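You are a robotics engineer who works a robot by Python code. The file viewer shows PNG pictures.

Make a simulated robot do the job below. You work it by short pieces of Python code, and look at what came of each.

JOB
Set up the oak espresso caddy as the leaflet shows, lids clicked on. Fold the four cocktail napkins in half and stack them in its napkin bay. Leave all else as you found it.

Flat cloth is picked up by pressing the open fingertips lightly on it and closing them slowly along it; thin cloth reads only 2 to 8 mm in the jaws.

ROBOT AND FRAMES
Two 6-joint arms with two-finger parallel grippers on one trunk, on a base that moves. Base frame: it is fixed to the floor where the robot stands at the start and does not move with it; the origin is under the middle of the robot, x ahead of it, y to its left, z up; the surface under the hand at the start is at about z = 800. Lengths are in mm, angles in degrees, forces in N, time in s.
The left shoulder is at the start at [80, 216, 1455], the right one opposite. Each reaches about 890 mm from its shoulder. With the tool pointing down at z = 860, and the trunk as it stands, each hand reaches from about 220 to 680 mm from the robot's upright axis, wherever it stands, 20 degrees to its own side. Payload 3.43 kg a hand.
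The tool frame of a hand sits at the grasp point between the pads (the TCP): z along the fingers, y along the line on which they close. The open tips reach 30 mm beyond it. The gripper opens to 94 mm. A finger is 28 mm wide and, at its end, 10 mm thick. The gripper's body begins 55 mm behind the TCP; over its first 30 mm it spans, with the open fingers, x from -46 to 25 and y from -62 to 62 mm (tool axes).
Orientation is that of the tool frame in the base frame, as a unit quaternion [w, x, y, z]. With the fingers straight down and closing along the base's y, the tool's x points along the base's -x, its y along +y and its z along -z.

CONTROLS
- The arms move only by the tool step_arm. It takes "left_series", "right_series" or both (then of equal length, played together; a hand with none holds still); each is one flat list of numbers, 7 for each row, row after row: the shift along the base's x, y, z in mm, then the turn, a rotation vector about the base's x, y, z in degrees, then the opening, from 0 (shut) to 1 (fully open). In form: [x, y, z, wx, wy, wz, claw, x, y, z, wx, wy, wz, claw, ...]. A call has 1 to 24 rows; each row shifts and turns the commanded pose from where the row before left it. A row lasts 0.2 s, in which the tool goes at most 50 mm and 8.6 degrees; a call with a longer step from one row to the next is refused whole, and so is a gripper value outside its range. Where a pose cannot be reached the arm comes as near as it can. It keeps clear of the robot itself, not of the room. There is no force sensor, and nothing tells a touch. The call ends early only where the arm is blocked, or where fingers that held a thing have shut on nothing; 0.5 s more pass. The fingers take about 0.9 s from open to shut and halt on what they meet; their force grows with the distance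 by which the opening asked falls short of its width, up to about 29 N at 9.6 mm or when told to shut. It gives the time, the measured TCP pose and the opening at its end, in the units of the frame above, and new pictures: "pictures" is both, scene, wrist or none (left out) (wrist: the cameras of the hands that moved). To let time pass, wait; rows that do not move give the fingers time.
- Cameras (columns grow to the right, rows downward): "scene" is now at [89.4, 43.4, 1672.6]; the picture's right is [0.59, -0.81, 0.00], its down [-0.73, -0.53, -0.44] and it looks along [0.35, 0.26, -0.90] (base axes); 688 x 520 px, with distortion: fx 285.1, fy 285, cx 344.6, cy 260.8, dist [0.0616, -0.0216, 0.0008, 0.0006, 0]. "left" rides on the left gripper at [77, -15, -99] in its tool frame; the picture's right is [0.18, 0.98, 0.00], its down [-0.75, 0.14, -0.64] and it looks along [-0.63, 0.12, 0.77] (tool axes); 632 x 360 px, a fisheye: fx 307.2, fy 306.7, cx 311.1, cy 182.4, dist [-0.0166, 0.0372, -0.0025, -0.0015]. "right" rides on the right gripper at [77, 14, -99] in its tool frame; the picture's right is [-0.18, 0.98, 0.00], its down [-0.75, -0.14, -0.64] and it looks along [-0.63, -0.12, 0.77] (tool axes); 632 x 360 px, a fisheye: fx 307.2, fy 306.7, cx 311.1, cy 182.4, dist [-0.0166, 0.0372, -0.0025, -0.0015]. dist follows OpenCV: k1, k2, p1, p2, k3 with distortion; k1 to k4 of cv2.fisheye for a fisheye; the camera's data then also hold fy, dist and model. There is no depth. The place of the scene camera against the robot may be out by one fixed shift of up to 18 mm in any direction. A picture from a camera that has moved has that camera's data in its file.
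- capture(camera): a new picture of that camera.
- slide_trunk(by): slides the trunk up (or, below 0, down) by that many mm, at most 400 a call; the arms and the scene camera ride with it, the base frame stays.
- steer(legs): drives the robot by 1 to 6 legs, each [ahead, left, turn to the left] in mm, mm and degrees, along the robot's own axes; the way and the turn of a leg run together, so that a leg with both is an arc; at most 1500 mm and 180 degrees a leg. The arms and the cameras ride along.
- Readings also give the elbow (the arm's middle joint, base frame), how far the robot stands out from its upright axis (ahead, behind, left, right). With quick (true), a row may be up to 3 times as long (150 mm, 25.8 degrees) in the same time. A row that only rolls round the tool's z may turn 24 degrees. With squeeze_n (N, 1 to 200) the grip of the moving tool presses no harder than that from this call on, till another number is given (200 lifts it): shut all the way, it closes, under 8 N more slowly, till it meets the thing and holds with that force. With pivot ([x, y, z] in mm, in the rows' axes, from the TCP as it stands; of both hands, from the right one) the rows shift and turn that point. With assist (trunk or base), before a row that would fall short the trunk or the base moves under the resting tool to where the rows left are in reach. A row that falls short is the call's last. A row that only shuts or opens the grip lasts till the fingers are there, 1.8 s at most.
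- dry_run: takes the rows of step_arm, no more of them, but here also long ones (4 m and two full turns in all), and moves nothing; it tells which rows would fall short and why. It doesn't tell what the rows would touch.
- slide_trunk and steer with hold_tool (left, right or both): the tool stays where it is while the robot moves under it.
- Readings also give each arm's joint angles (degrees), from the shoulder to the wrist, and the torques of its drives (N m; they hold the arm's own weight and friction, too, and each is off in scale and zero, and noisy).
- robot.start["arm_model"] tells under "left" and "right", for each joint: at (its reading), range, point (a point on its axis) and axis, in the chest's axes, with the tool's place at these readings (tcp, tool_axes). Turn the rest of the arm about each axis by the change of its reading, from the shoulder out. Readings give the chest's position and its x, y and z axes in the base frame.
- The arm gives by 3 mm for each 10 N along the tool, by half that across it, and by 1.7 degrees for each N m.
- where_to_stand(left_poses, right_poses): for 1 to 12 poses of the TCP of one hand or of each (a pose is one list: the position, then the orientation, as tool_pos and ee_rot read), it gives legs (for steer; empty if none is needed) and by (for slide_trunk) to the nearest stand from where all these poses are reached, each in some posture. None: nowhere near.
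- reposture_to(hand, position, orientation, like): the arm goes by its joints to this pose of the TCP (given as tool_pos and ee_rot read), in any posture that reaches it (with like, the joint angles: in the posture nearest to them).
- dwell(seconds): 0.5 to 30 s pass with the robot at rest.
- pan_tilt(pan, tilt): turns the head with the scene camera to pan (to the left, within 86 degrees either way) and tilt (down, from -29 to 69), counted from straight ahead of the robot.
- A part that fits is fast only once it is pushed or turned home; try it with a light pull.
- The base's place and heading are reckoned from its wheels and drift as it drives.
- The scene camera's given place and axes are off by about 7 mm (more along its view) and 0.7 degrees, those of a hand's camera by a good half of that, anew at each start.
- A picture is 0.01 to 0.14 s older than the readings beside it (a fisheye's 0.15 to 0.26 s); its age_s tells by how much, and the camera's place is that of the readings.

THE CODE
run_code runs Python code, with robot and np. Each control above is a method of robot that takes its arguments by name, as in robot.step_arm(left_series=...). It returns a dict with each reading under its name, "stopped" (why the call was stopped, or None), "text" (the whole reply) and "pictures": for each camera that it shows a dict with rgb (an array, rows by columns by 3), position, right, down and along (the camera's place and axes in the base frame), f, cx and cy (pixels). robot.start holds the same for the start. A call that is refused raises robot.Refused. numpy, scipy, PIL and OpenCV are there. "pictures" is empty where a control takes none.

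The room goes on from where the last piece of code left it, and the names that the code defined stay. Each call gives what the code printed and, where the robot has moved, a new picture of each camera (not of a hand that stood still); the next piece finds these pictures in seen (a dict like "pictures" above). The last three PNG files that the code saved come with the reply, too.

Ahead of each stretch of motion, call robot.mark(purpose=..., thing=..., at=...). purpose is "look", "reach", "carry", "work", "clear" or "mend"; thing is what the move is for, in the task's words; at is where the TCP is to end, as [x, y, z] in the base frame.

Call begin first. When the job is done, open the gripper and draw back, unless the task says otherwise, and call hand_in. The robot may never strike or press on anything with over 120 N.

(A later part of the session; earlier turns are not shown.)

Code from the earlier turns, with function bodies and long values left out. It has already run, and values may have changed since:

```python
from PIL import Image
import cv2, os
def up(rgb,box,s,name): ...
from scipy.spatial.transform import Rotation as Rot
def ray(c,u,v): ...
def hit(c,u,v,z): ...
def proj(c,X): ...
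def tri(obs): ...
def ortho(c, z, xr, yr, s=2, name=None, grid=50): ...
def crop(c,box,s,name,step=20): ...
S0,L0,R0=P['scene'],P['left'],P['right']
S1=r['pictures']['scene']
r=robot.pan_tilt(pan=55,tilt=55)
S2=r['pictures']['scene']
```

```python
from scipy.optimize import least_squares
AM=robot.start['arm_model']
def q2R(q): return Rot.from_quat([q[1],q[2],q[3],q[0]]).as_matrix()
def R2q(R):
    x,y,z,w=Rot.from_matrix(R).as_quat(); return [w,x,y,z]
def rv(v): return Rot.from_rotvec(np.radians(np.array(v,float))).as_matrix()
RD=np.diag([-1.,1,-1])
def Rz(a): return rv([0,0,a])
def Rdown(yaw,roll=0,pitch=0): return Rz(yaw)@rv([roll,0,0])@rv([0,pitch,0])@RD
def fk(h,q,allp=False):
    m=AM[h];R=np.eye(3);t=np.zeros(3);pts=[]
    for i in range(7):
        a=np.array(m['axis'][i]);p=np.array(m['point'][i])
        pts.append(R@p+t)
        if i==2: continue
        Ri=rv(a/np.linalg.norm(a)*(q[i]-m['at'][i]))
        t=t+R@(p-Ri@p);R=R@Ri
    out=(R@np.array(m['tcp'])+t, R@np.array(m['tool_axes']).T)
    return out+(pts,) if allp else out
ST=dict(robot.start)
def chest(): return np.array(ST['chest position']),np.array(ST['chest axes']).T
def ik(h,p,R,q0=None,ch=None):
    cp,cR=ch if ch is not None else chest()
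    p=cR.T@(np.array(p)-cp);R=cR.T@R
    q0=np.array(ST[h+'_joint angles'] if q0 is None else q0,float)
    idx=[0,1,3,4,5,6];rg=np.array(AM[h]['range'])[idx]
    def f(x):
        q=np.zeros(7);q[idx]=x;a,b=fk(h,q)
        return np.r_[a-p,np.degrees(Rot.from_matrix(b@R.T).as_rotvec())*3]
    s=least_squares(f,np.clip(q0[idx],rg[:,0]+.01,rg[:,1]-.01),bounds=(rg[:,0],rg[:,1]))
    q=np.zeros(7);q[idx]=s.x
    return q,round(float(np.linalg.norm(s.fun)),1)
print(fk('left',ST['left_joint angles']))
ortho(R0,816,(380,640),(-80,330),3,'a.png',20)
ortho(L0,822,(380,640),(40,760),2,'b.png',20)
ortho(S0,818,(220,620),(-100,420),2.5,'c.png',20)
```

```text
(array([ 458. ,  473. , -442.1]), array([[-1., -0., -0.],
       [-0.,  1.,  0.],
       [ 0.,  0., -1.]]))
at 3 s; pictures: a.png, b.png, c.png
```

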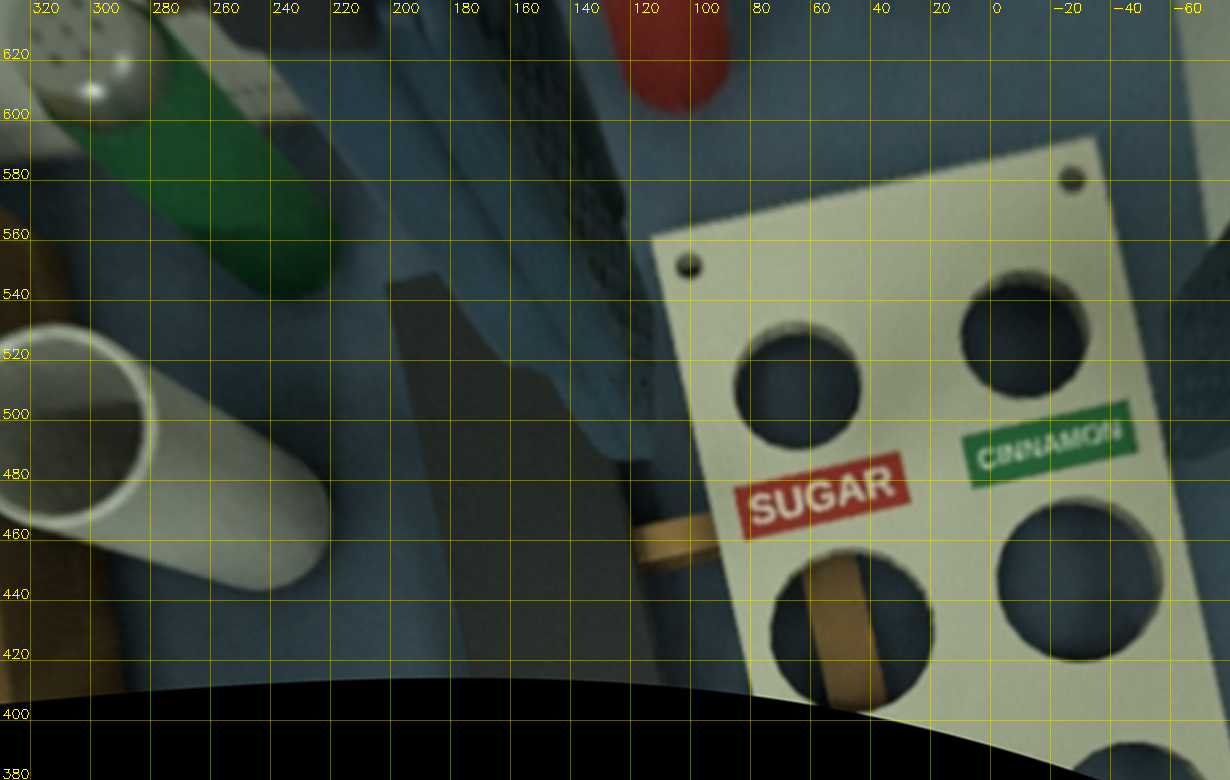

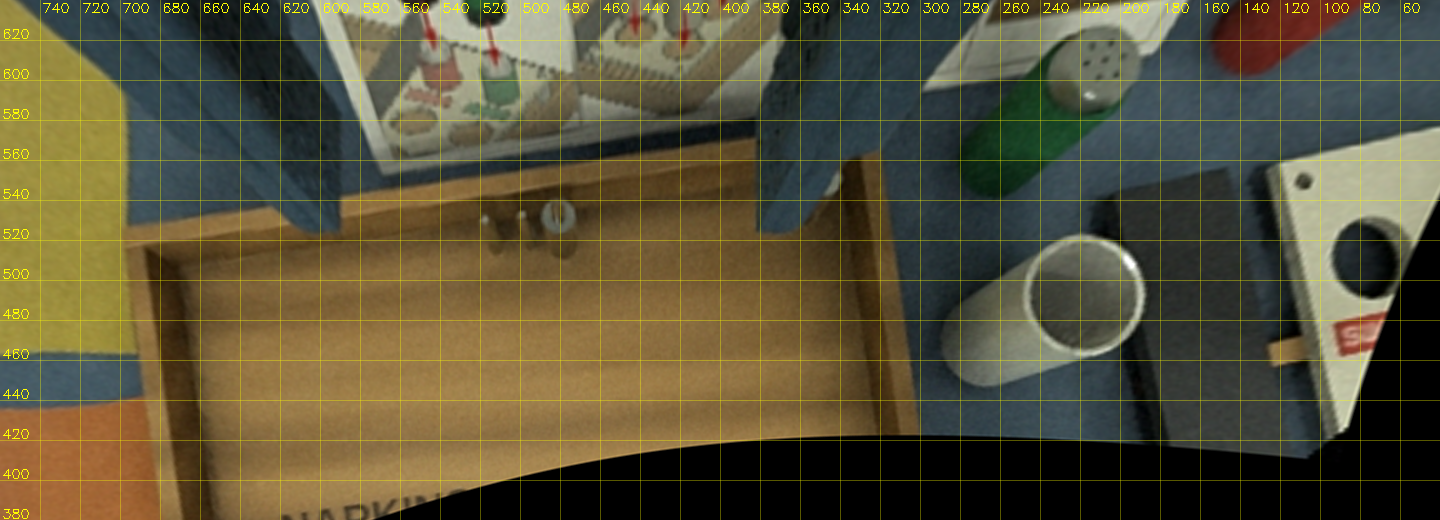

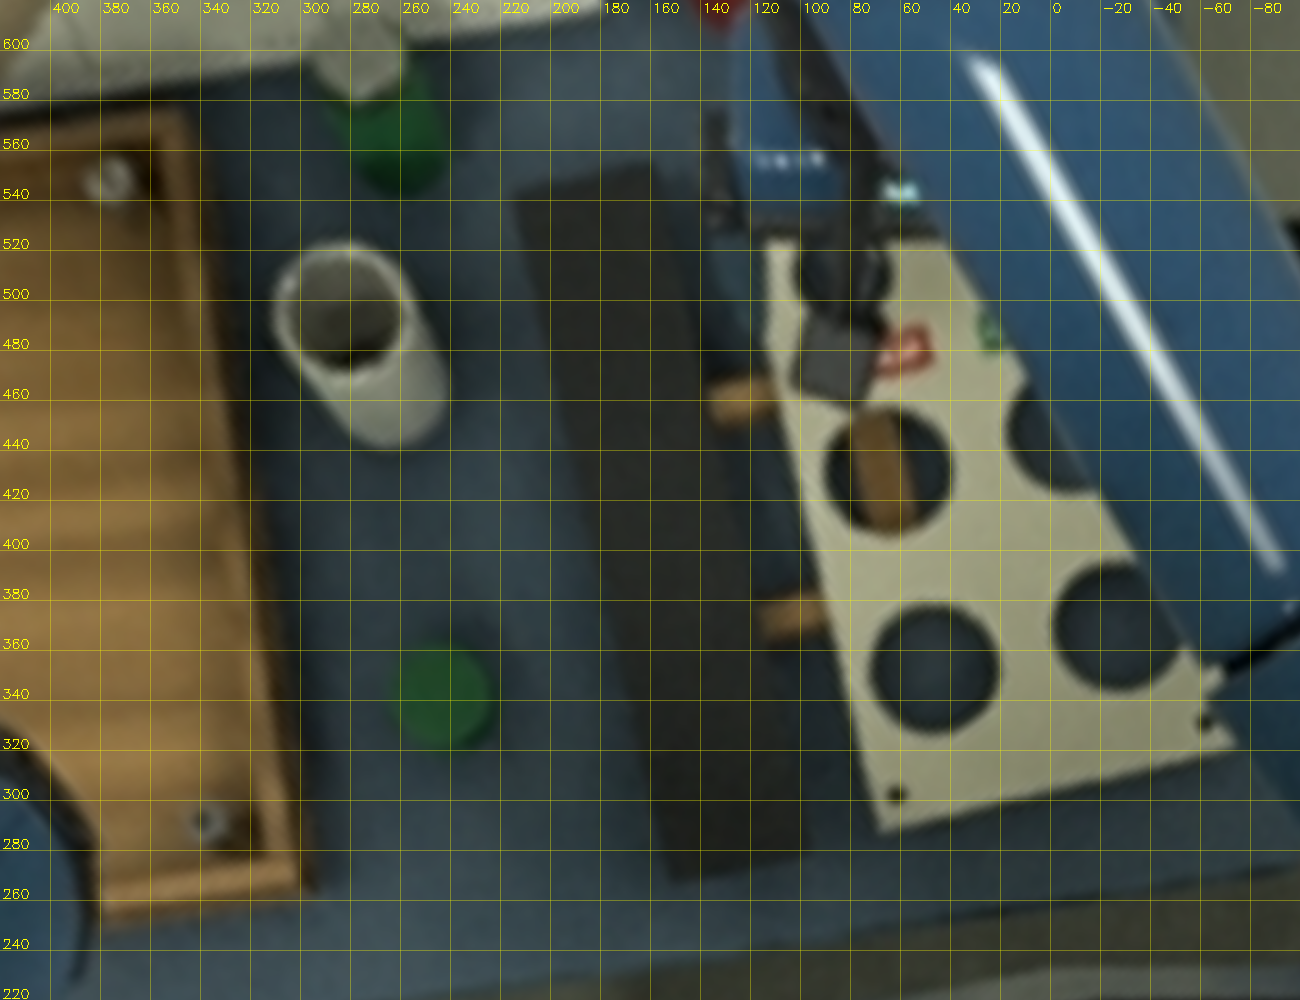

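```python
for p in [(330,430,990),(330,430,950),(330,430,920),(420,300,1000),(420,300,970),(420,350,990),(400,490,880),(430,10,850),(720,130,880),(700,50,880),(660,690,880)]:
    print('L',p,*ik('left',p,Rdown(9)))
for p in [(320,110,930),(400,135,900),(400,135,835),(720,130,880),(700,50,880),(400,380,860)]:
    print('R',p,*ik('right',p,Rdown(13)))
for a in (60,75,90):
  for c in [(410,270,940),(410,300,940)]:
    Rr=Rdown(10,a);Rl=Rdown(10,a-90);c=np.array(c)
    print(a,c,Rr[:,2],'R',*ik('right',c-Rr[:,2]*18,Rr),'L',*ik('left',c-Rl[:,2]*35+[45,8,0],Rl))
```

```text
L (330, 430, 990) [  40.6   -1.9    0.   117.2   -0.  -115.   -31.6] 1.2
L (330, 430, 950) [  40.6   -3.3    0.   111.5   -0.  -108.1  -31.6] 0.0
L (330, 430, 920) [  40.6   -4.     0.   106.8   -0.  -102.7  -31.6] 0.0
L (420, 300, 1000) [  13.9    1.2    0.   115.3   -0.  -115.    -4.9] 5.2
L (420, 300, 970) [  13.9    0.7    0.   110.8   -0.  -111.5   -4.9] 0.0
L (420, 350, 990) [  21.6    3.9    0.   110.8   -0.  -114.7  -12.6] 0.0
L (400, 490, 880) [ 40.6  10.5   0.   82.4  -0.  -92.9 -31.6] 0.0
L (430, 10, 850) [-30.4   8.4   0.   79.7  -0.  -88.2  39.4] 0.0
L (720, 130, 880) [ -7.6  52.8   0.   12.5  -0.  -55.6  16.6] 43.4
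L (700, 50, 880) [-15.   52.7   0.   12.5  -0.  -56.   24. ] 40.9
L (660, 690, 880) [ 39.3  54.3   0.   12.5   0.  -44.6 -30.3] 112.4
R (320, 110, 930) [ -53.6    7.9    0.    94.8    0.  -102.7   40.6] 0.0
R (400, 135, 900) [-47.6  19.5   0.   73.4   0.  -92.9  34.6] 0.0
R (400, 135, 835) [-47.6  21.7   0.   58.1  -0.  -79.9  34.6] 0.0
R (720, 130, 880) [-28.4  54.    0.   12.5  -0.  -46.7  15.4] 97.2
R (700, 50, 880) [-23.2  53.2   0.   12.5  -0.  -52.3  10.2] 61.9
R (400, 380, 860) [-61.7  51.7   0.   12.5  -0.  -49.3  48.8] 71.0
60 [410 270 940] [-0.2  0.9 -0.5] R [-39.1  19.8   0.   63.2  59.5 -61.4   8.9] 0.0 L [  27.     7.1    0.    98.1   30.9 -111.6   -7. ] 0.0
60 [410 300 940] [-0.2  0.9 -0.5] R [-41.8  23.8   0.   57.   60.2 -57.9   8.3] 0.0 L [  30.7    9.3    0.    95.2   30.5 -112.9  -10.7] 0.0
75 [410 270 940] [-0.2  1.  -0.3] R [-36.7  21.6   0.   50.2  82.7 -60.5 -12.7] 0.0 L [  18.7    5.8    0.   104.1   16.  -111.5   -3.1] 0.0
75 [410 300 940] [-0.2  1.  -0.3] R [-39.6  26.3   0.   42.6  85.3 -57.5 -15.8] 0.0 L [  22.8    7.4    0.   102.1   15.8 -112.1   -7.2] 0.0
90 [410 270 940] [-0.2  1.  -0. ] R [-35.9  35.6   0.   12.5 107.9 -70.5 -44.9] 2.1 L [   9.4    5.4    0.   106.1   -0.  -111.5    0.6] 0.0
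90 [410 300 940] [-0.2  1.  -0. ] R [-39.1  36.8   0.   12.5 109.6 -65.8 -44.4] 10.2 L [  13.8    6.4    0.   104.9   -0.  -111.3   -3.8] 0.0
at 3 s; pictures: none, as the robot has not moved
```

```python
CMD={h:[np.array(ST[h+'_tool_pos']),q2R(ST[h+'_ee_rot']),1.0] for h in('left','right')}
CMD['left'][1]=RD.copy();CMD['right'][1]=RD.copy()
LOG=[]
def pose(h): return np.array(ST[h+'_tool_pos']),q2R(ST[h+'_ee_rot'])
def keep(r):
    ST.update({k:v for k,v in r.items() if k!='pictures'})
    out={}
    for k,c in (r.get('pictures') or {}).items():
        c=dict(c);c['cam']=k
        if k!='scene': c['tp'],c['tR']=pose(k)
        c['id']=len(LOG);LOG.append(c);out[k]=c
    return out
for k,c in (('left',L0),('right',R0)):
    c['cam']=k;c['tp']=np.array(robot.start[k+'_tool_pos']);c['tR']=q2R(robot.start[k+'_ee_rot']);c['id']=len(LOG);LOG.append(c)
def snap(h):
    r=robot.capture(camera=h); return keep(r)[h]
def dense(h,wps,blend):
    p,R,g=CMD[h];nodes=[(np.array(p,float),R,g)]
    for w in wps:
        p=np.array(w[0],float) if w[0] is not None else p
        R=w[1] if len(w)>1 and w[1] is not None else R
        g=w[2] if len(w)>2 and w[2] is not None else g
        nodes.append((p,R,g))
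    cs=[max(np.linalg.norm(b[0]-a[0])/50,np.degrees(Rot.from_matrix(b[1]@a[1].T).magnitude())/8.6,abs(b[2]-a[2])*2,1e-3) for a,b in zip(nodes,nodes[1:])]
    cum=np.r_[0,np.cumsum(cs)]
    def lin(s):
        i=min(max(np.searchsorted(cum,s,side='right')-1,0),len(cs)-1);t=np.clip((s-cum[i])/cs[i],0,1);a,b=nodes[i],nodes[i+1]
        return a[0]+(b[0]-a[0])*t, Rot.from_rotvec(Rot.from_matrix(b[1]@a[1].T).as_rotvec()*t).as_matrix()@a[1], a[2]+(b[2]-a[2])*t
    def at(s):
        p,R,g=lin(s)
        for i in range(1,len(cs)):
            b=min(blend/50,cs[i-1]/2,cs[i]/2)
            if b>1e-6 and abs(s-cum[i])<b:
                t=(s-cum[i]+b)/(2*b);p=(1-t)**2*lin(cum[i]-b)[0]+2*t*(1-t)*nodes[i][0]+t*t*lin(cum[i]+b)[0]
        return p,R,g
    return at,cum[-1]
def prof(n):
    w=np.ones(n)
    if n>=3: w[0]=.55;w[-1]=.4
    if n>=6: w[0]=.4;w[1]=.8;w[-2]=.7;w[-1]=.3
    return np.cumsum(w)/w.sum(),w.max()/w.sum()
def plan(paths,v=.85,blend=25,n=None):
    D={h:dense(h,w,blend) for h,w in paths.items()}
    L=max(d[1] for d in D.values())
    if n is None:
        n=1
        while prof(n)[1]*L>v: n+=1
    return {h:[d[0](s*d[1]) for s in prof(n)[0]] for h,d in D.items()}
def torows(h,seq):
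    p,R,g=CMD[h];rows=[]
    for a,b,c in seq:
        rows.append(list(a-p)+list(np.degrees(Rot.from_matrix(b@R.T).as_rotvec()))+[float(np.clip(c,0,1))]);p,R=a,b
    return rows
def status(hs=('left','right')):
    for h in hs:
        p,R=pose(h)
        print(h,p,'err',p-CMD[h][0],'rot err',np.degrees(Rot.from_matrix(R@CMD[h][1].T).as_rotvec()),'gap',ST[h+'_finger_gap'],'q',ST[h+'_joint angles'])
def play(seqs,pictures='wrist',quiet=False,**kw):
    n=len(next(iter(seqs.values())));out={}
    for i in range(0,n,24):
        args={h+'_series':[float(x) for r in torows(h,s[i:i+24]) for x in r] for h,s in seqs.items()}
        if pictures and i+24>=n: args['pictures']=pictures
        r=robot.step_arm(**args,**kw);out=keep(r)
        for h,s in seqs.items(): CMD[h]=list(s[min(i+24,n)-1])
        if r['stopped']:
            print('STOPPED',r['stopped'],r['text'])
            for h in seqs: CMD[h][0],CMD[h][1]=pose(h)
            break
    if not quiet: status(seqs.keys())
    return out
def go(left=None,right=None,v=.85,blend=25,n=None,**kw):
    return play(plan({h:w for h,w in(('left',left),('right',right)) if w},v,blend,n),**kw)
def dry(left=None,right=None,v=.85,blend=25):
    s=plan({h:w for h,w in(('left',left),('right',right)) if w},v,blend)
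    print(robot.dry_run(**{h+'_series':[float(x) for r in torows(h,q[:24]) for x in r] for h,q in s.items()})['text'])
robot.mark(purpose="reach",thing="divider",at=[400,135,835])
o=go(left=[((335,430,965),Rdown(9),.9)],right=[((315,105,935),Rdown(13),.95)],pictures='both')
L1,R1,S3=o['left'],o['right'],o['scene']
print(ST['text'])
crop(L1,(0,0,632,360),2.5,'a.png');crop(R1,(0,0,632,360),2.5,'b.png')
```

```text
left [334.7 429.8 965.2] err [-0.3 -0.2  0.2] rot err [0.2 0.  0.1] gap 85.0 q [39.9, -2.3, 0.0, 113.2, -0.2, -110.8, -30.9]
right [314.6 105.  934.9] err [-0.4  0.  -0.1] rot err [ 0.  0. -0.] gap 90.1 q [-53.8, 6.9, 0.0, 97.0, 0.1, -103.9, 40.8]
t: 4.6
left_tool_pos: [334.7, 429.8, 965.2]
left_ee_rot: [0.0, -0.079, 0.997, 0.002]
left_finger_gap: 85.0
left_joint angles: [39.9, -2.3, 0.0, 113.2, -0.2, -110.8, -30.9]
left_joint torques: [-0.36, 7.53, 0.67, 6.77, 0.06, -0.15, 0.0]
left_elbow: [97.0, 230.0, 1092.0]
right_tool_pos: [314.6, 105.0, 934.9]
right_ee_rot: [0.0, -0.113, 0.994, 0.0]
right_finger_gap: 90.1
right_joint angles: [-53.8, 6.9, 0.0, 97.0, 0.1, -103.9, 40.8]
right_joint torques: [-0.2, 10.2, 0.19, 5.87, 0.02, -0.03, 0.07]
right_elbow: [127.0, -151.0, 1100.0]
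left joints allow a turn about the tool's z of: [140.0, -200.0]
right joints allow a turn about the tool's z of: [130.0, -210.0]
trunk travel left (down, up): [-787.0, 53.0]
robot x, y, heading: [-1.6, -1.0, -0.1]
stands out: [390.0, 330.0, 490.0, 310.0]
chest position: [0.1, 0.2, 1455.1]
chest axes: [[1.0, -0.0001, -0.0001], [0.0001, 1.0, -0.0001], [0.0001, 0.0001, 1.0]]
head pan, tilt: [54.9, 55.0]
at 5 s; pictures: scene, right, left, a.png, b.png
```

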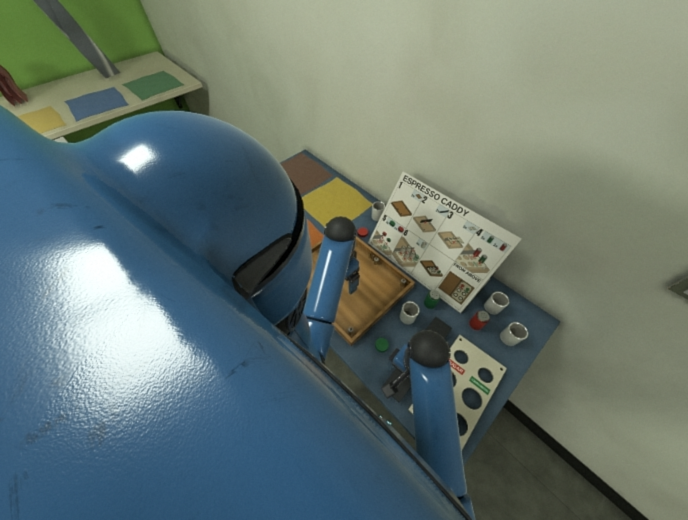

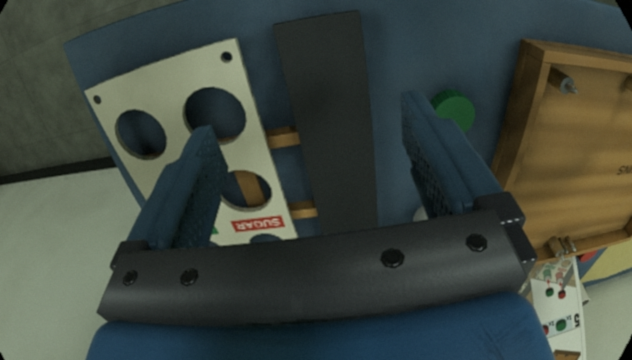

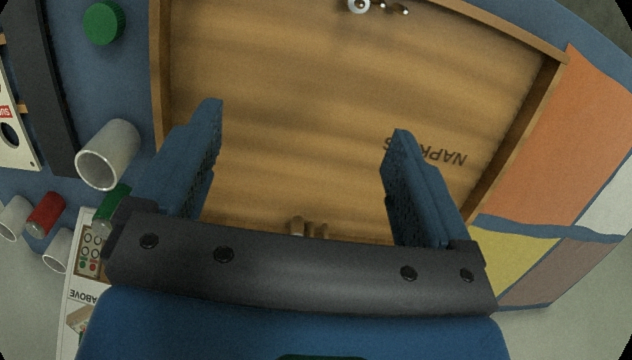

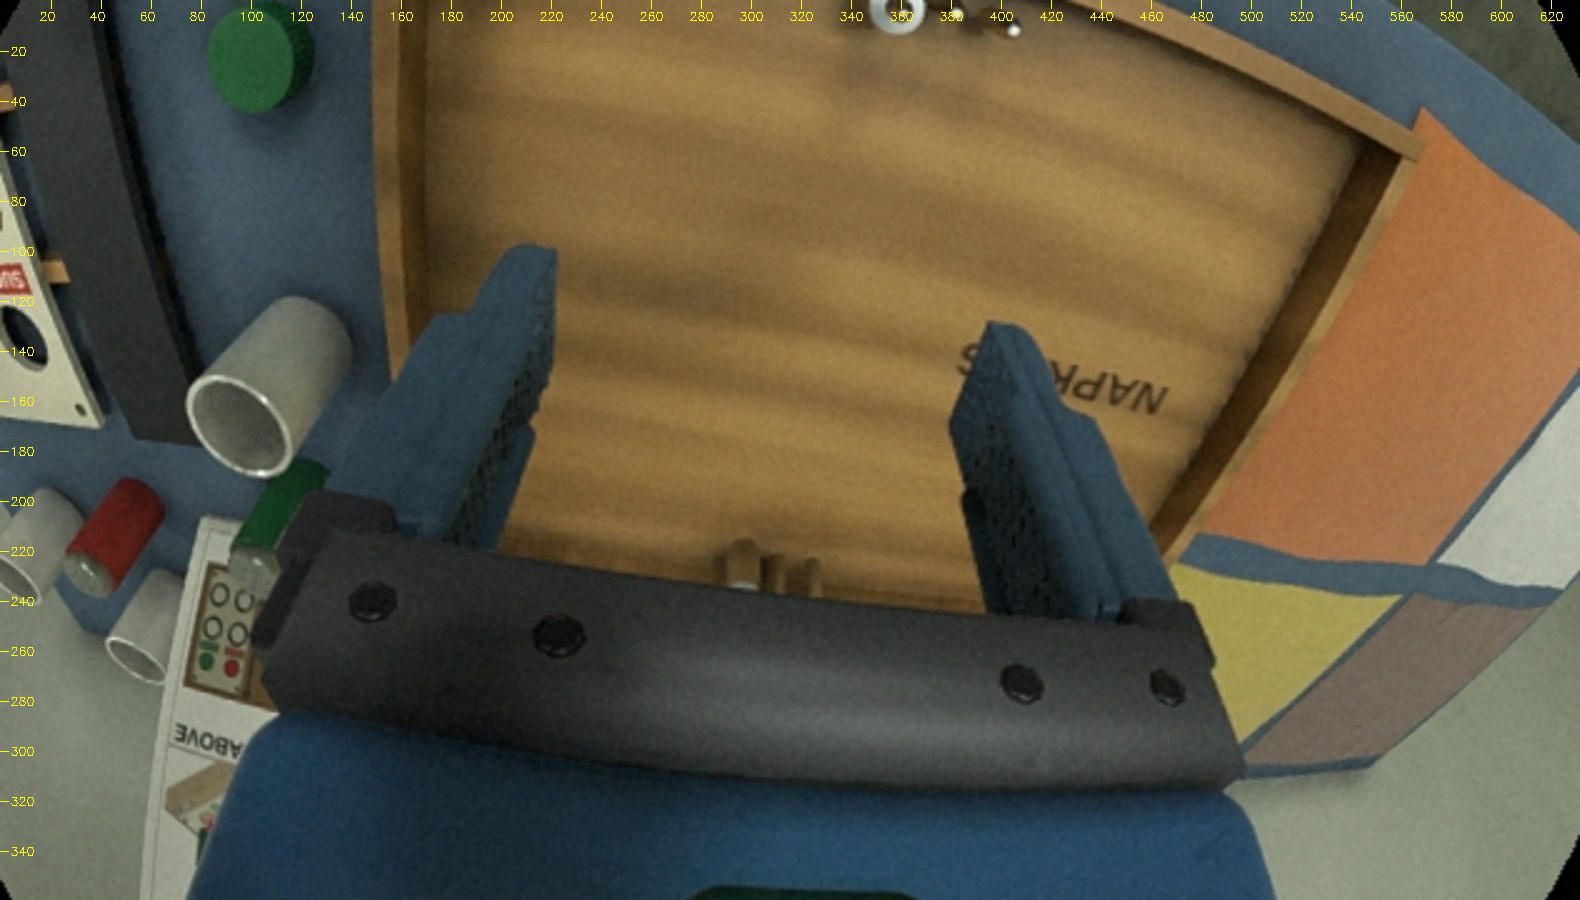

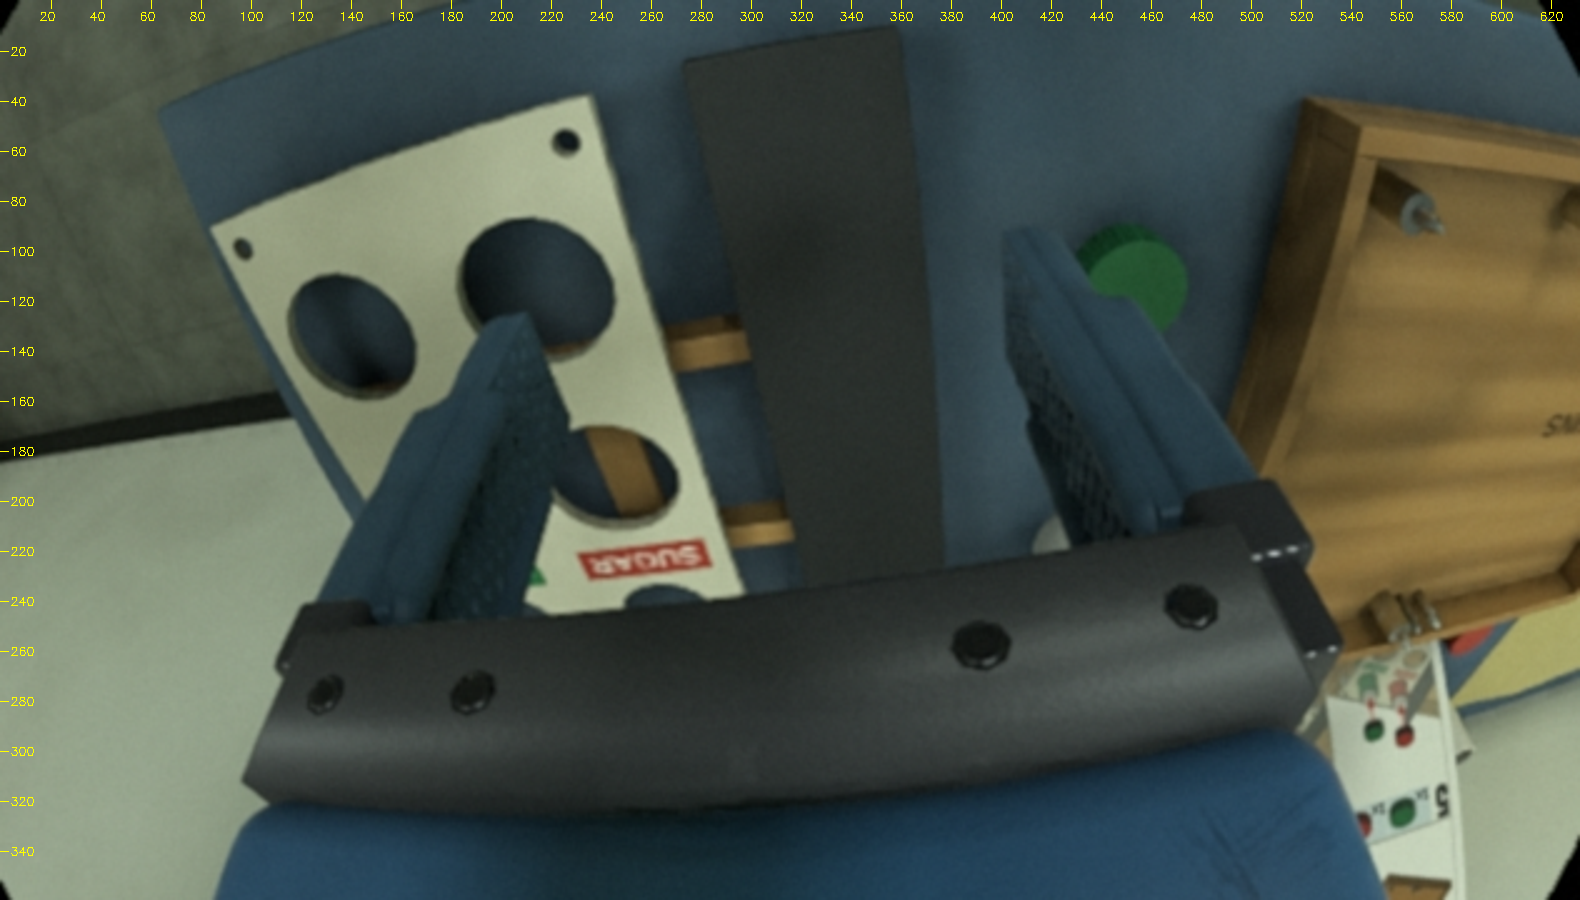

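```python
def avg(h,c,n=3):
    ims=[c['rgb'].astype(np.float32)]
    for i in range(n):
        r=robot.capture(camera=h); ims.append(r['pictures'][h]['rgb'].astype(np.float32))
    if n>=2 : ims=ims[1:]+([ims[0]] if np.abs(ims[0]-ims[-1]).mean()<1.15*np.abs(ims[1]-ims[-1]).mean() else [])
    c['rgb']=np.clip(np.mean(ims,0)+.5,0,255).astype(np.uint8);return c
avg('left',L1);avg('right',R1)
def mont(items,name,r=10,s=10,cols=7):
    T=[]
    for lab,c,u,v in items:
        n=2*r*s
        M=np.array([[1/s,0,u-r],[0,1/s,v-r]])
        t=cv2.warpAffine(np.ascontiguousarray(c['rgb']),M,(n,n),flags=cv2.INTER_CUBIC|cv2.WARP_INVERSE_MAP).astype(np.float32)
        lo,hi=np.percentile(t,.5),np.percentile(t,99.9);t=np.clip((t-lo)/max(hi-lo,30)*255,0,255).astype(np.uint8)
        m=r*s
        for a,b in((4,12),(-12,-4)):
            cv2.line(t,(m+a,m),(m+b,m),(255,0,255),1);cv2.line(t,(m,m+a),(m,m+b),(255,0,255),1)
        cv2.putText(t,f"{lab} #{c.get('id','')}",(2,12),0,.45,(255,255,0),1);cv2.putText(t,f"{u:.1f},{v:.1f}",(2,n-4),0,.42,(255,255,0),1)
        t[:,-1]=255;t[-1]=255;T.append(t)
    while len(T)%cols: T.append(np.zeros_like(T[0]))
    Image.fromarray(np.vstack([np.hstack(T[i:i+cols]) for i in range(0,len(T),cols)])).save(name)
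def corner(c,u,v,w=3):
    g=cv2.cvtColor(np.ascontiguousarray(c['rgb']),cv2.COLOR_RGB2GRAY).astype(np.float32)
    p=cv2.cornerSubPix(g,np.array([[[u,v]]],np.float32),(w,w),(-1,-1),(3,40,.01))[0,0];return float(p[0]),float(p[1])
it=[('sNL',R0,365,64.5),('sFL',R0,371,84),('sNR',R0,297,90),('sFR',R0,306,107.5),('sNL',R1,281,215),('sFL',R1,284,226),('sNR',R1,230.5,220.5),('sFR',R1,235,231.5),('sNL',L0,6.5,41),('sFL',L0,10.5,52.5),('sNL',L1,9,106),('sFL',L1,12,116),
('hFL',R0,393,155.5),('hFL',L0,30.5,102),('hFL',L1,31.7,163),('hFR',R0,267.5,197),('hNL',R1,225.5,56),('hNR',R1,96,98.5),
('pFL',R0,406,162),('pFL',L0,38,108.5),('pFL',L1,39,171),('pFR',R0,266,208),('pNL',R1,236,37),('pNR',R1,83,90),
('dFL',R0,490.5,138),('dFL',L0,79.5,101),('dFR',L0,50.5,107.5),('dFR',L1,53,174.5),('dNL',R1,358,10),('dNR',R1,272.5,24),
('yN',L0,496,103),('yN',L1,471,224.5),('yNL',L0,606,130.5),('yNL',L1,560,237.5),('wc',L0,617,112),('wc',L1,574,224.5),('oc',L0,611,113),('oc',L1,570,224.5),('bc',L0,610,130),('bc',L1,564,236.5)]
mont(it,'a.png',cols=8)
crop(L0,(280,90,360,135),14,'b.png',5);crop(L1,(330,0,420,30),14,'c.png',5)
```

```text
at 5 s; pictures: a.png, b.png, c.png
```

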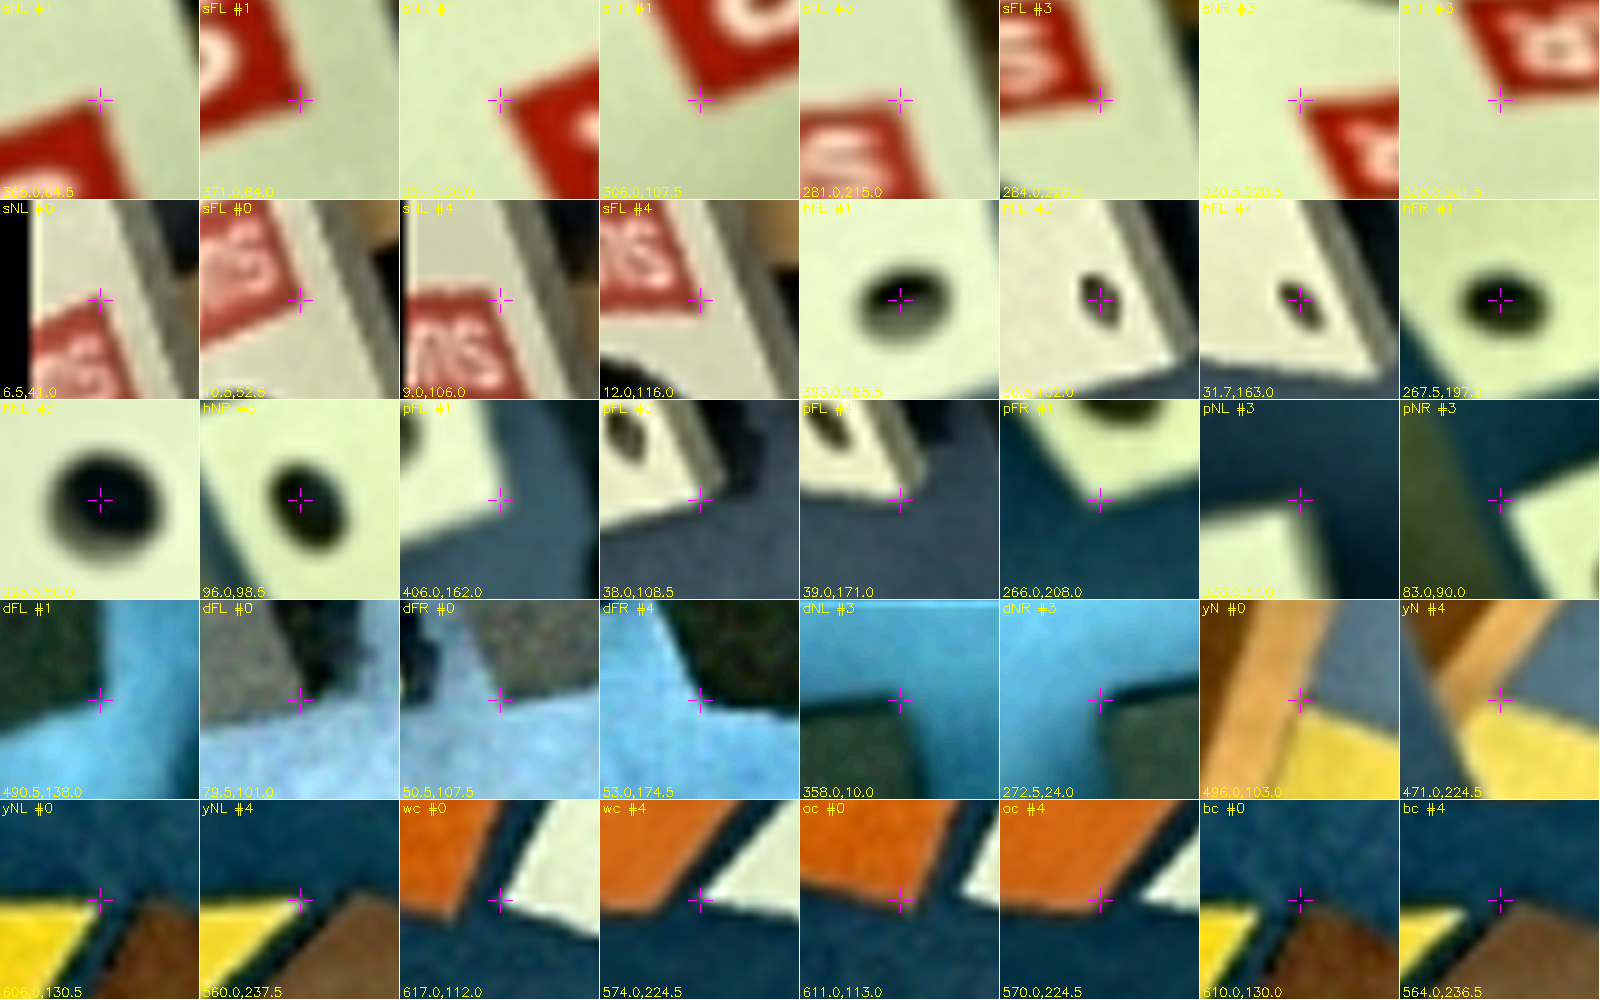

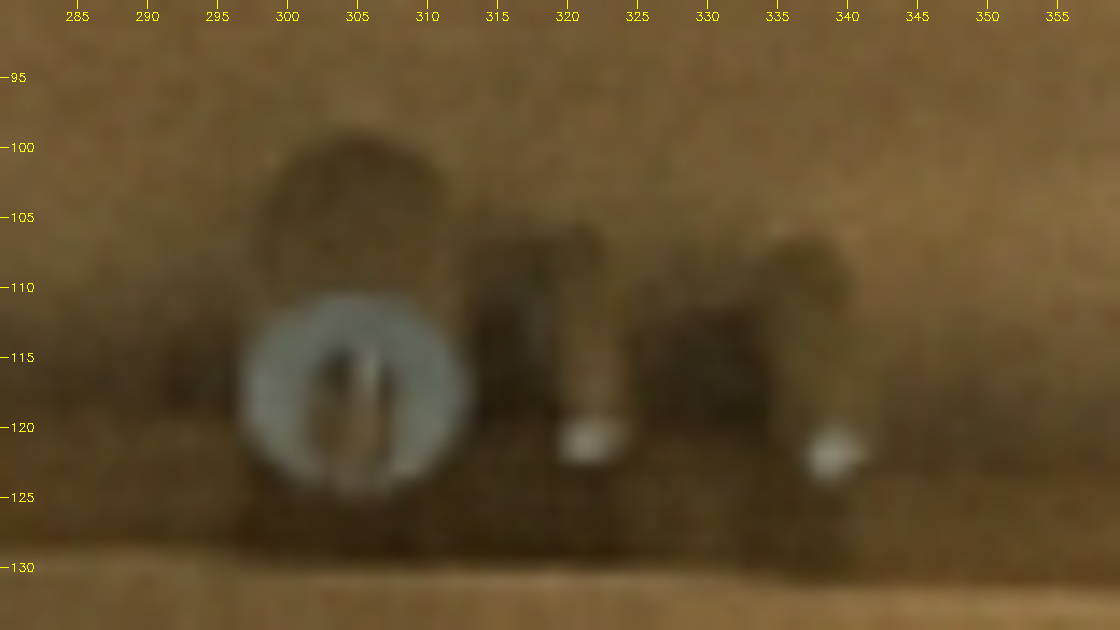

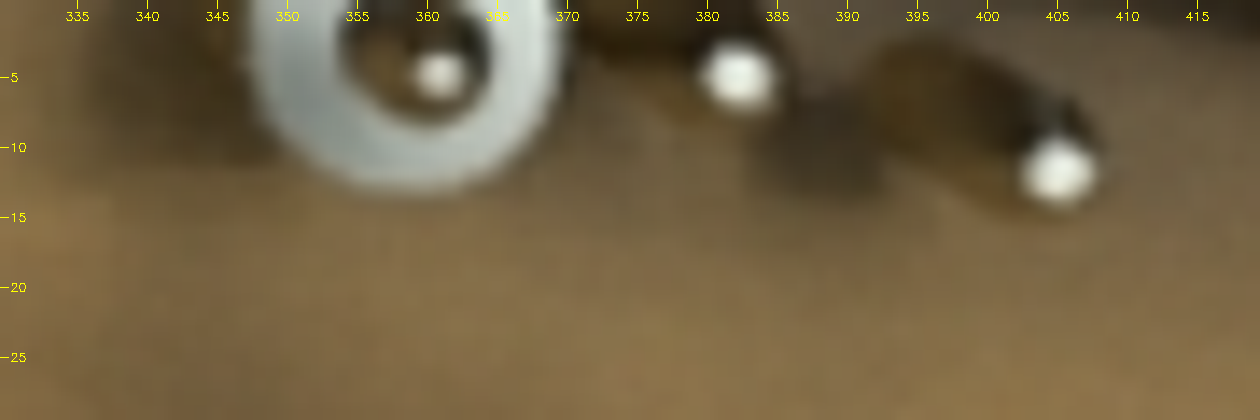

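```python
OBS=[]
def ob(n,c,u,v,s=.4): OBS.append((n,c['id'],u,v,s))
for a in [('sNL',R0,365.1,64.2),('sFL',R0,371.7,83.9),('sNR',R0,296.9,89.8),('sFR',R0,306.2,107.6),('sNL',R1,281,215.3),('sFL',R1,284.6,225.9),('sNR',R1,230.4,220.7),('sFR',R1,235.1,231.5),('sNL',L0,6.5,40.4),('sFL',L0,10.6,52.5),('sNL',L1,7.8,104.6),('sFL',L1,12.1,117.3),
('hFL',R0,393.3,155.9),('hFL',L0,30.6,102.1),('hFL',L1,31.9,163.6),('hFR',R0,267.9,197.5),('hNL',R1,225.9,56.5),('hNR',R1,96.7,99.1),
('pFL',R0,406.7,163),('pFL',L0,38.3,108.5),('pFL',L1,39.1,171.2),('pFR',R0,265.5,209),('pNL',R1,235.5,37.5),('pNR',R1,83.2,90.8),
('dFL',R0,490.9,137.9),('dFL',L0,80.2,101),('dFR',L0,50.5,108.2),('dFR',L1,53,175.2),('dNL',R1,357.8,10.8),('dNR',R1,272,25.2),
('yNL',L0,606.2,130.6),('yNL',L1,560.8,237.3),('wc',L0,616.8,112.5),('wc',L1,573.7,224.6),('oc',L0,612.3,114),('oc',L1,569.6,226),
('gtop',L0,93.4,146.3),('gtop',R0,549.7,186.5),('pegF1',L0,321.7,121),('pegF2',L0,339,121.8),('pegN1',L1,382.3,4.9),('pegN2',L1,405.1,11.8),('pinNL',L1,360.9,4.8),('seatFL',L0,304.8,117.5)]: ob(*a)
CAL={'left':np.zeros(6),'right':np.zeros(6)};PE={};PT={}
def cc(c,cal=None,pe=None):
    if c['cam']=='scene': return c
    cal=CAL[c['cam']] if cal is None else cal
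    pe=PE.get(c['id'],np.zeros(6)) if pe is None else pe
    tR=c['tR'];dR=rv(pe[3:])@tR@rv(cal[3:])@tR.T
    d=dict(c);d['position']=c['position']+tR@cal[:3]+pe[:3]
    for k in('right','down','along'): d[k]=dR@c[k]
    return d
def BA(extra=None,z0=820,verbose=True,names=None):
    cnt={}
    for o in OBS: cnt.setdefault(o[0],[]).append(o)
    nm=[n for n in cnt if len(cnt[n])>=2 or n in (names or [])]
    ids=sorted({o[1] for n in nm for o in cnt[n]})
    X0=[]
    for n in nm:
        if n in PT: X0.append(PT[n])
        elif len(cnt[n])>=2: X0.append(tri([(cc(LOG[o[1]]),o[2],o[3]) for o in cnt[n]])[0])
        else: o=cnt[n][0];X0.append(hit(cc(LOG[o[1]]),o[2],o[3],z0))
    x0=np.r_[CAL['left'],CAL['right'],np.concatenate([PE.get(i,np.zeros(6)) for i in ids]),np.ravel(X0)]
    by={i:[(nm.index(o[0]),)+o[2:] for o in OBS if o[1]==i and o[0] in nm] for i in ids}
    by={i:np.array(b) for i,b in by.items()}
    def f(x,rep=False):
        cal={'left':x[:6],'right':x[6:12]};pe=x[12:12+6*len(ids)].reshape(-1,6);X=x[12+6*len(ids):].reshape(-1,3);r=[]
        for k,i in enumerate(ids):
            b=by[i];e=proj(cc(LOG[i],cal[LOG[i]['cam']],pe[k]),X[b[:,0].astype(int)])-b[:,1:3]
            if rep:
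                for bb,ee in zip(b,e):
                    if np.abs(ee).max()>1.0: print('  resid',nm[int(bb[0])],i,ee)
            r.append((e/b[:,3:4]).ravel())
        w=np.array([2.5]*3+[.3]*3)
        r+=[x[:6]/w,x[6:12]/w,(pe/np.array([.45]*3+[.07]*3)).ravel()]
        if extra: r.append(np.array(extra(dict(zip(nm,X)),cal),float))
        return np.concatenate(r)
    s=least_squares(f,x0,loss='soft_l1',f_scale=2.)
    x=s.x;C=np.linalg.pinv(s.jac.T@s.jac);sd=np.sqrt(np.diag(C))
    CAL['left'],CAL['right']=x[:6],x[6:12]
    for k,i in enumerate(ids): PE[i]=x[12+6*k:18+6*k]
    X=x[12+6*len(ids):].reshape(-1,3);SD=sd[12+6*len(ids):].reshape(-1,3)
    PT.update(dict(zip(nm,X)));f(x,True)
    with np.printoptions(precision=2):
        print('cost',round(s.cost,1),'L',x[:6],sd[:6],'\nR',x[6:12],sd[6:12])
    if verbose:
        for n,a,b in zip(nm,X,SD):
            if verbose is True or n in verbose: print(n,a,b)
def ex0(p,cal):
    pl=['sNL','sFL','sNR','sFR','hFL','pFL'];z=np.mean([p[n][2] for n in pl])
    cl=['yNL','wc','oc'];zc=np.mean([p[n][2] for n in cl])
    return [(p[n][2]-z)/.3 for n in pl]+[(p['dFL'][2]-p['dFR'][2])/.3]+[(p[n][2]-zc)/1 for n in cl]
BA(ex0)
```

```text
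cost 8.9 L [ 1.9  -0.61 -1.47  0.23 -0.06  0.23] [2.17 2.31 2.18 0.26 0.19 0.22] 
R [-1.94  0.28  1.44 -0.04 -0.   -0.09] [1.97 1.94 2.17 0.22 0.27 0.2 ]
sNL [460.   82.1 819.5] [2.1 1.9 2.6]
sFL [476.9  85.4 819.5] [2.2 1.9 2.6]
sNR [472.2  27.6 819.4] [2.1 1.9 2.6]
sFR [488.9  31.3 819.5] [2.2 1.9 2.7]
hFL [549.5 100.  819.3] [2.4 2.  2.7]
pFL [559.2 112.5 819.5] [2.4 2.  2.6]
dFL [542.5 198.1 820.8] [2.4 2.1 2.6]
dFR [556.1 140.1 820.8] [2.4 2.3 2.6]
yNL [443.2 957.5 797.2] [3.7 7.  4.8]
wc [407.9 956.7 797.3] [3.7 6.9 4.8]
oc [413.7 947.5 797.3] [3.7 6.8 4.8]
gtop [570.4 246.5 870.7] [2.4 2.2 2.4]
at 5 s; pictures: none, as the robot has not moved
```

```python
def H(c,u,v,z): return hit(cc(c),u,v,z)
dNL=H(R1,357.8,10.8,821);dNR=H(R1,272,25.2,821)
print(dNL,dNR,np.linalg.norm(dNL-dNR))
n=(dNL+dNR)/2;f=(PT['dFL']+PT['dFR'])/2
print('centre',(n+f)/2,'len',np.linalg.norm(f-n),'yaw',np.degrees(np.arctan2(*(f-n)[1::-1])))
for a in [(R1,225.9,56.5),(R1,96.7,99.1),(R0,267.9,197.5),(R1,235.5,37.5),(R1,83.2,90.8),(R0,265.5,209)]: print(H(*a,819.5))
ortho(cc(R1),820,(240,560),(-100,400),3,'a.png',20)
ortho(cc(L1),824,(200,560),(260,760),3,'b.png',20)
```

```text
[264.4 135.1 821. ] [277.3  78.1 821. ] 58.444889173946464
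centre [410.1 137.8 820.9] len 285.3334231629717 yaw 12.658973792476608
[300.3  44.1 819.5]
[328.6 -80.9 819.5]
[577.6 -24.8 819.5]
[286.1  52.  819.5]
[319.3 -93.8 819.5]
[592.8 -31.8 819.5]
at 5 s; pictures: a.png, b.png
```

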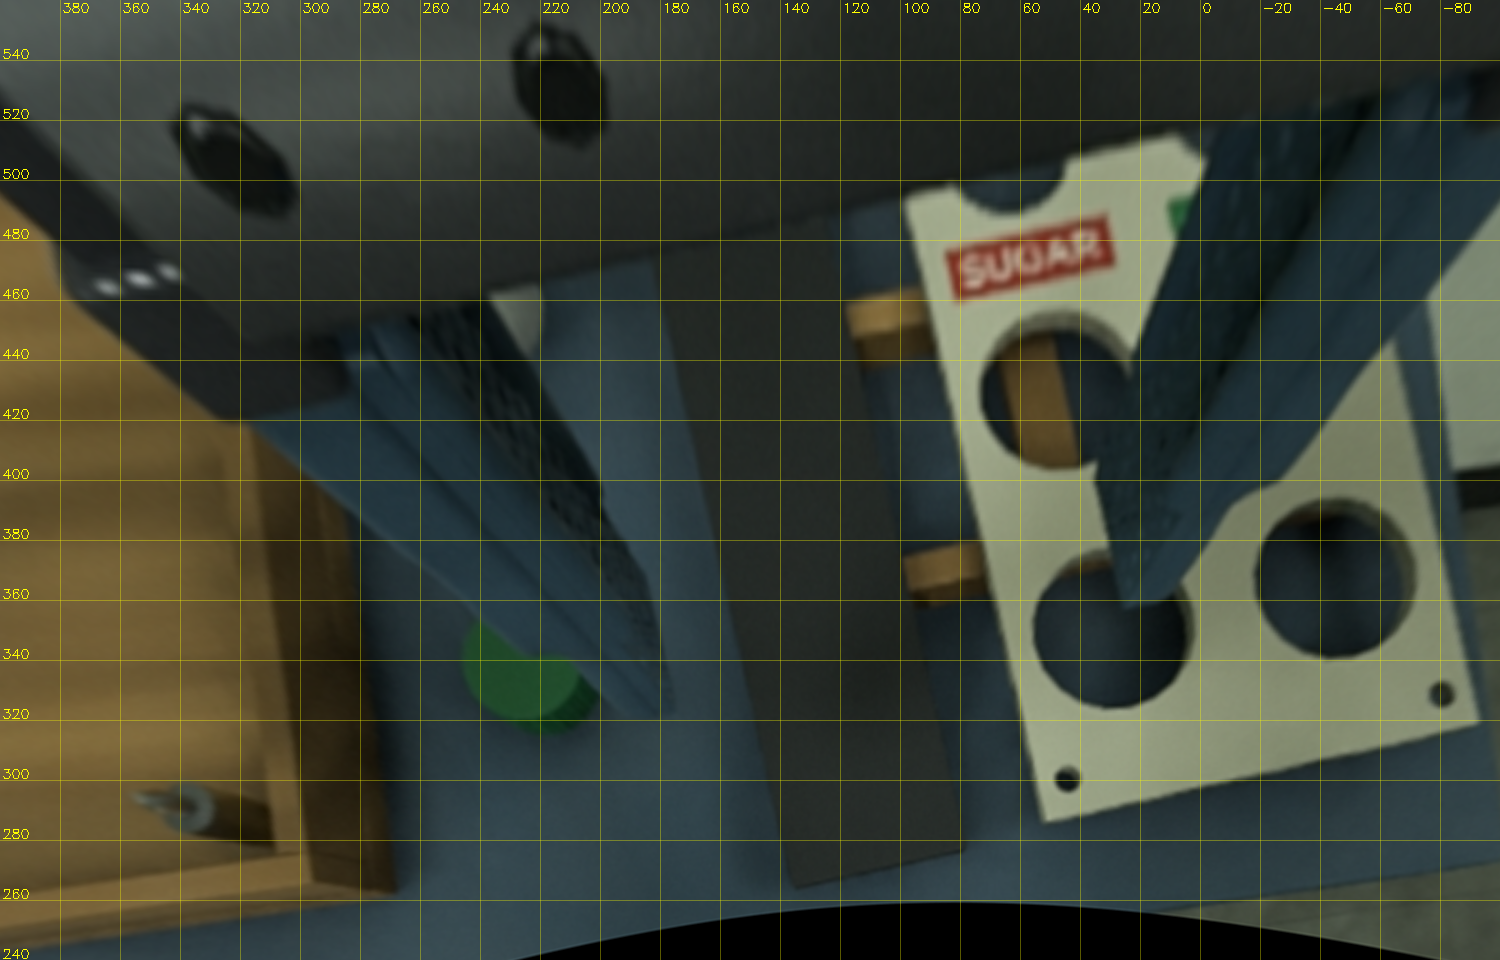

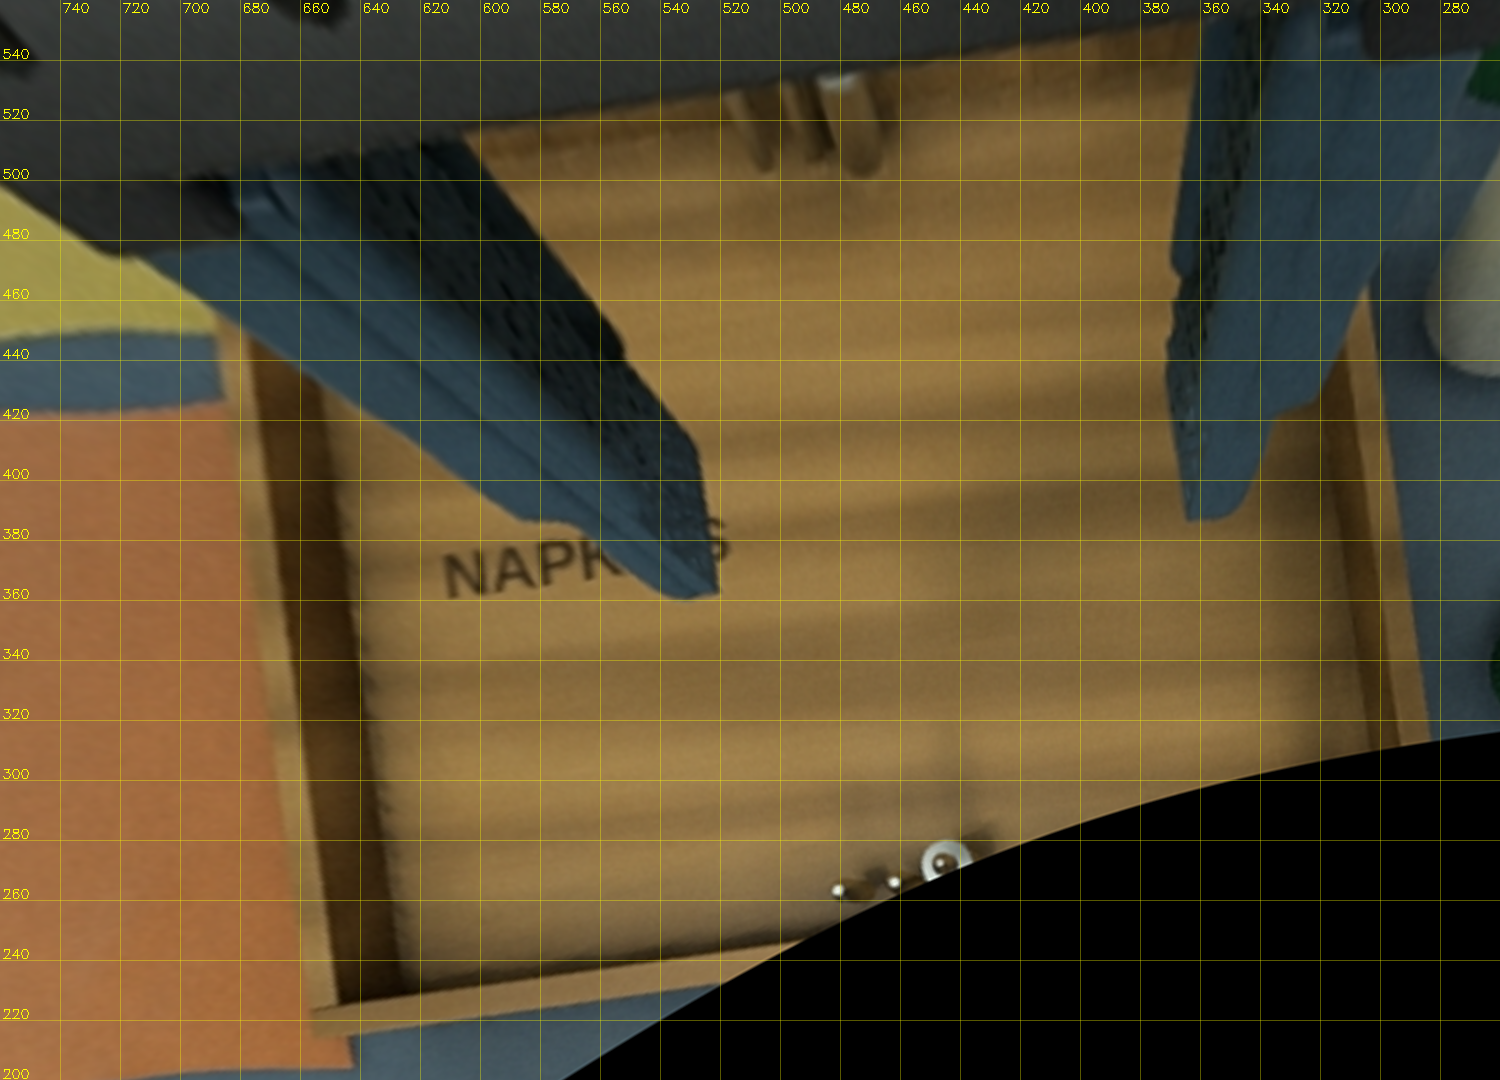

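```python
def ex(yaw): return np.array([np.cos(np.radians(yaw)),np.sin(np.radians(yaw)),0])
def ey(yaw): return np.array([-np.sin(np.radians(yaw)),np.cos(np.radians(yaw)),0])
Z=np.array([0,0,1.])
dC=np.array([410.1,137.8,817.]);dY=12.7
gR=dC-20*ex(dY);gR[2]=836
HY=9;hc=np.array([415,345,925.]);Rr=Rdown(HY,60);Rl=Rdown(HY,-30)
hR=hc-20*ex(HY)-Rr[:,2]*19;hL=hc+28*ex(HY)-Rl[:,2]*30
wL=hL-Rl[:,2]*55+ey(HY)*10
print(hR,ik('right',hR,Rr));print(hL,ik('left',hL,Rl));print(wL,ik('left',wL,Rl))
dry(left=[(wL,Rl,.45)],right=[(gR+Z*45,Rdown(dY),.78)])
```

```text
[397.8 325.6 934.5] (array([-46.6,  28.7,   0. ,  46.3,  63.2, -50.2,   5.2]), 0.0)
[440.3 364.2 951. ] (array([  35.9,   11.2,    0. ,   89.4,   28.8, -112.4,  -18.6]), 0.0)
[434.4 401.2 998.6] (array([  40.5,   12.5,    0. ,   94.7,   30.3, -115. ,  -19. ]), 19.6)
left hand would fall short: row 3, 4, 5, 6 (row 3: joint 5 at its end (1 is at the shoulder); short by 26.0 mm and 7.0 degrees; the last pose is in reach with the trunk moved by 50.0 mm; with assist the robot looks for a place from which the rows are in reach)
at 5 s; pictures: scene
```

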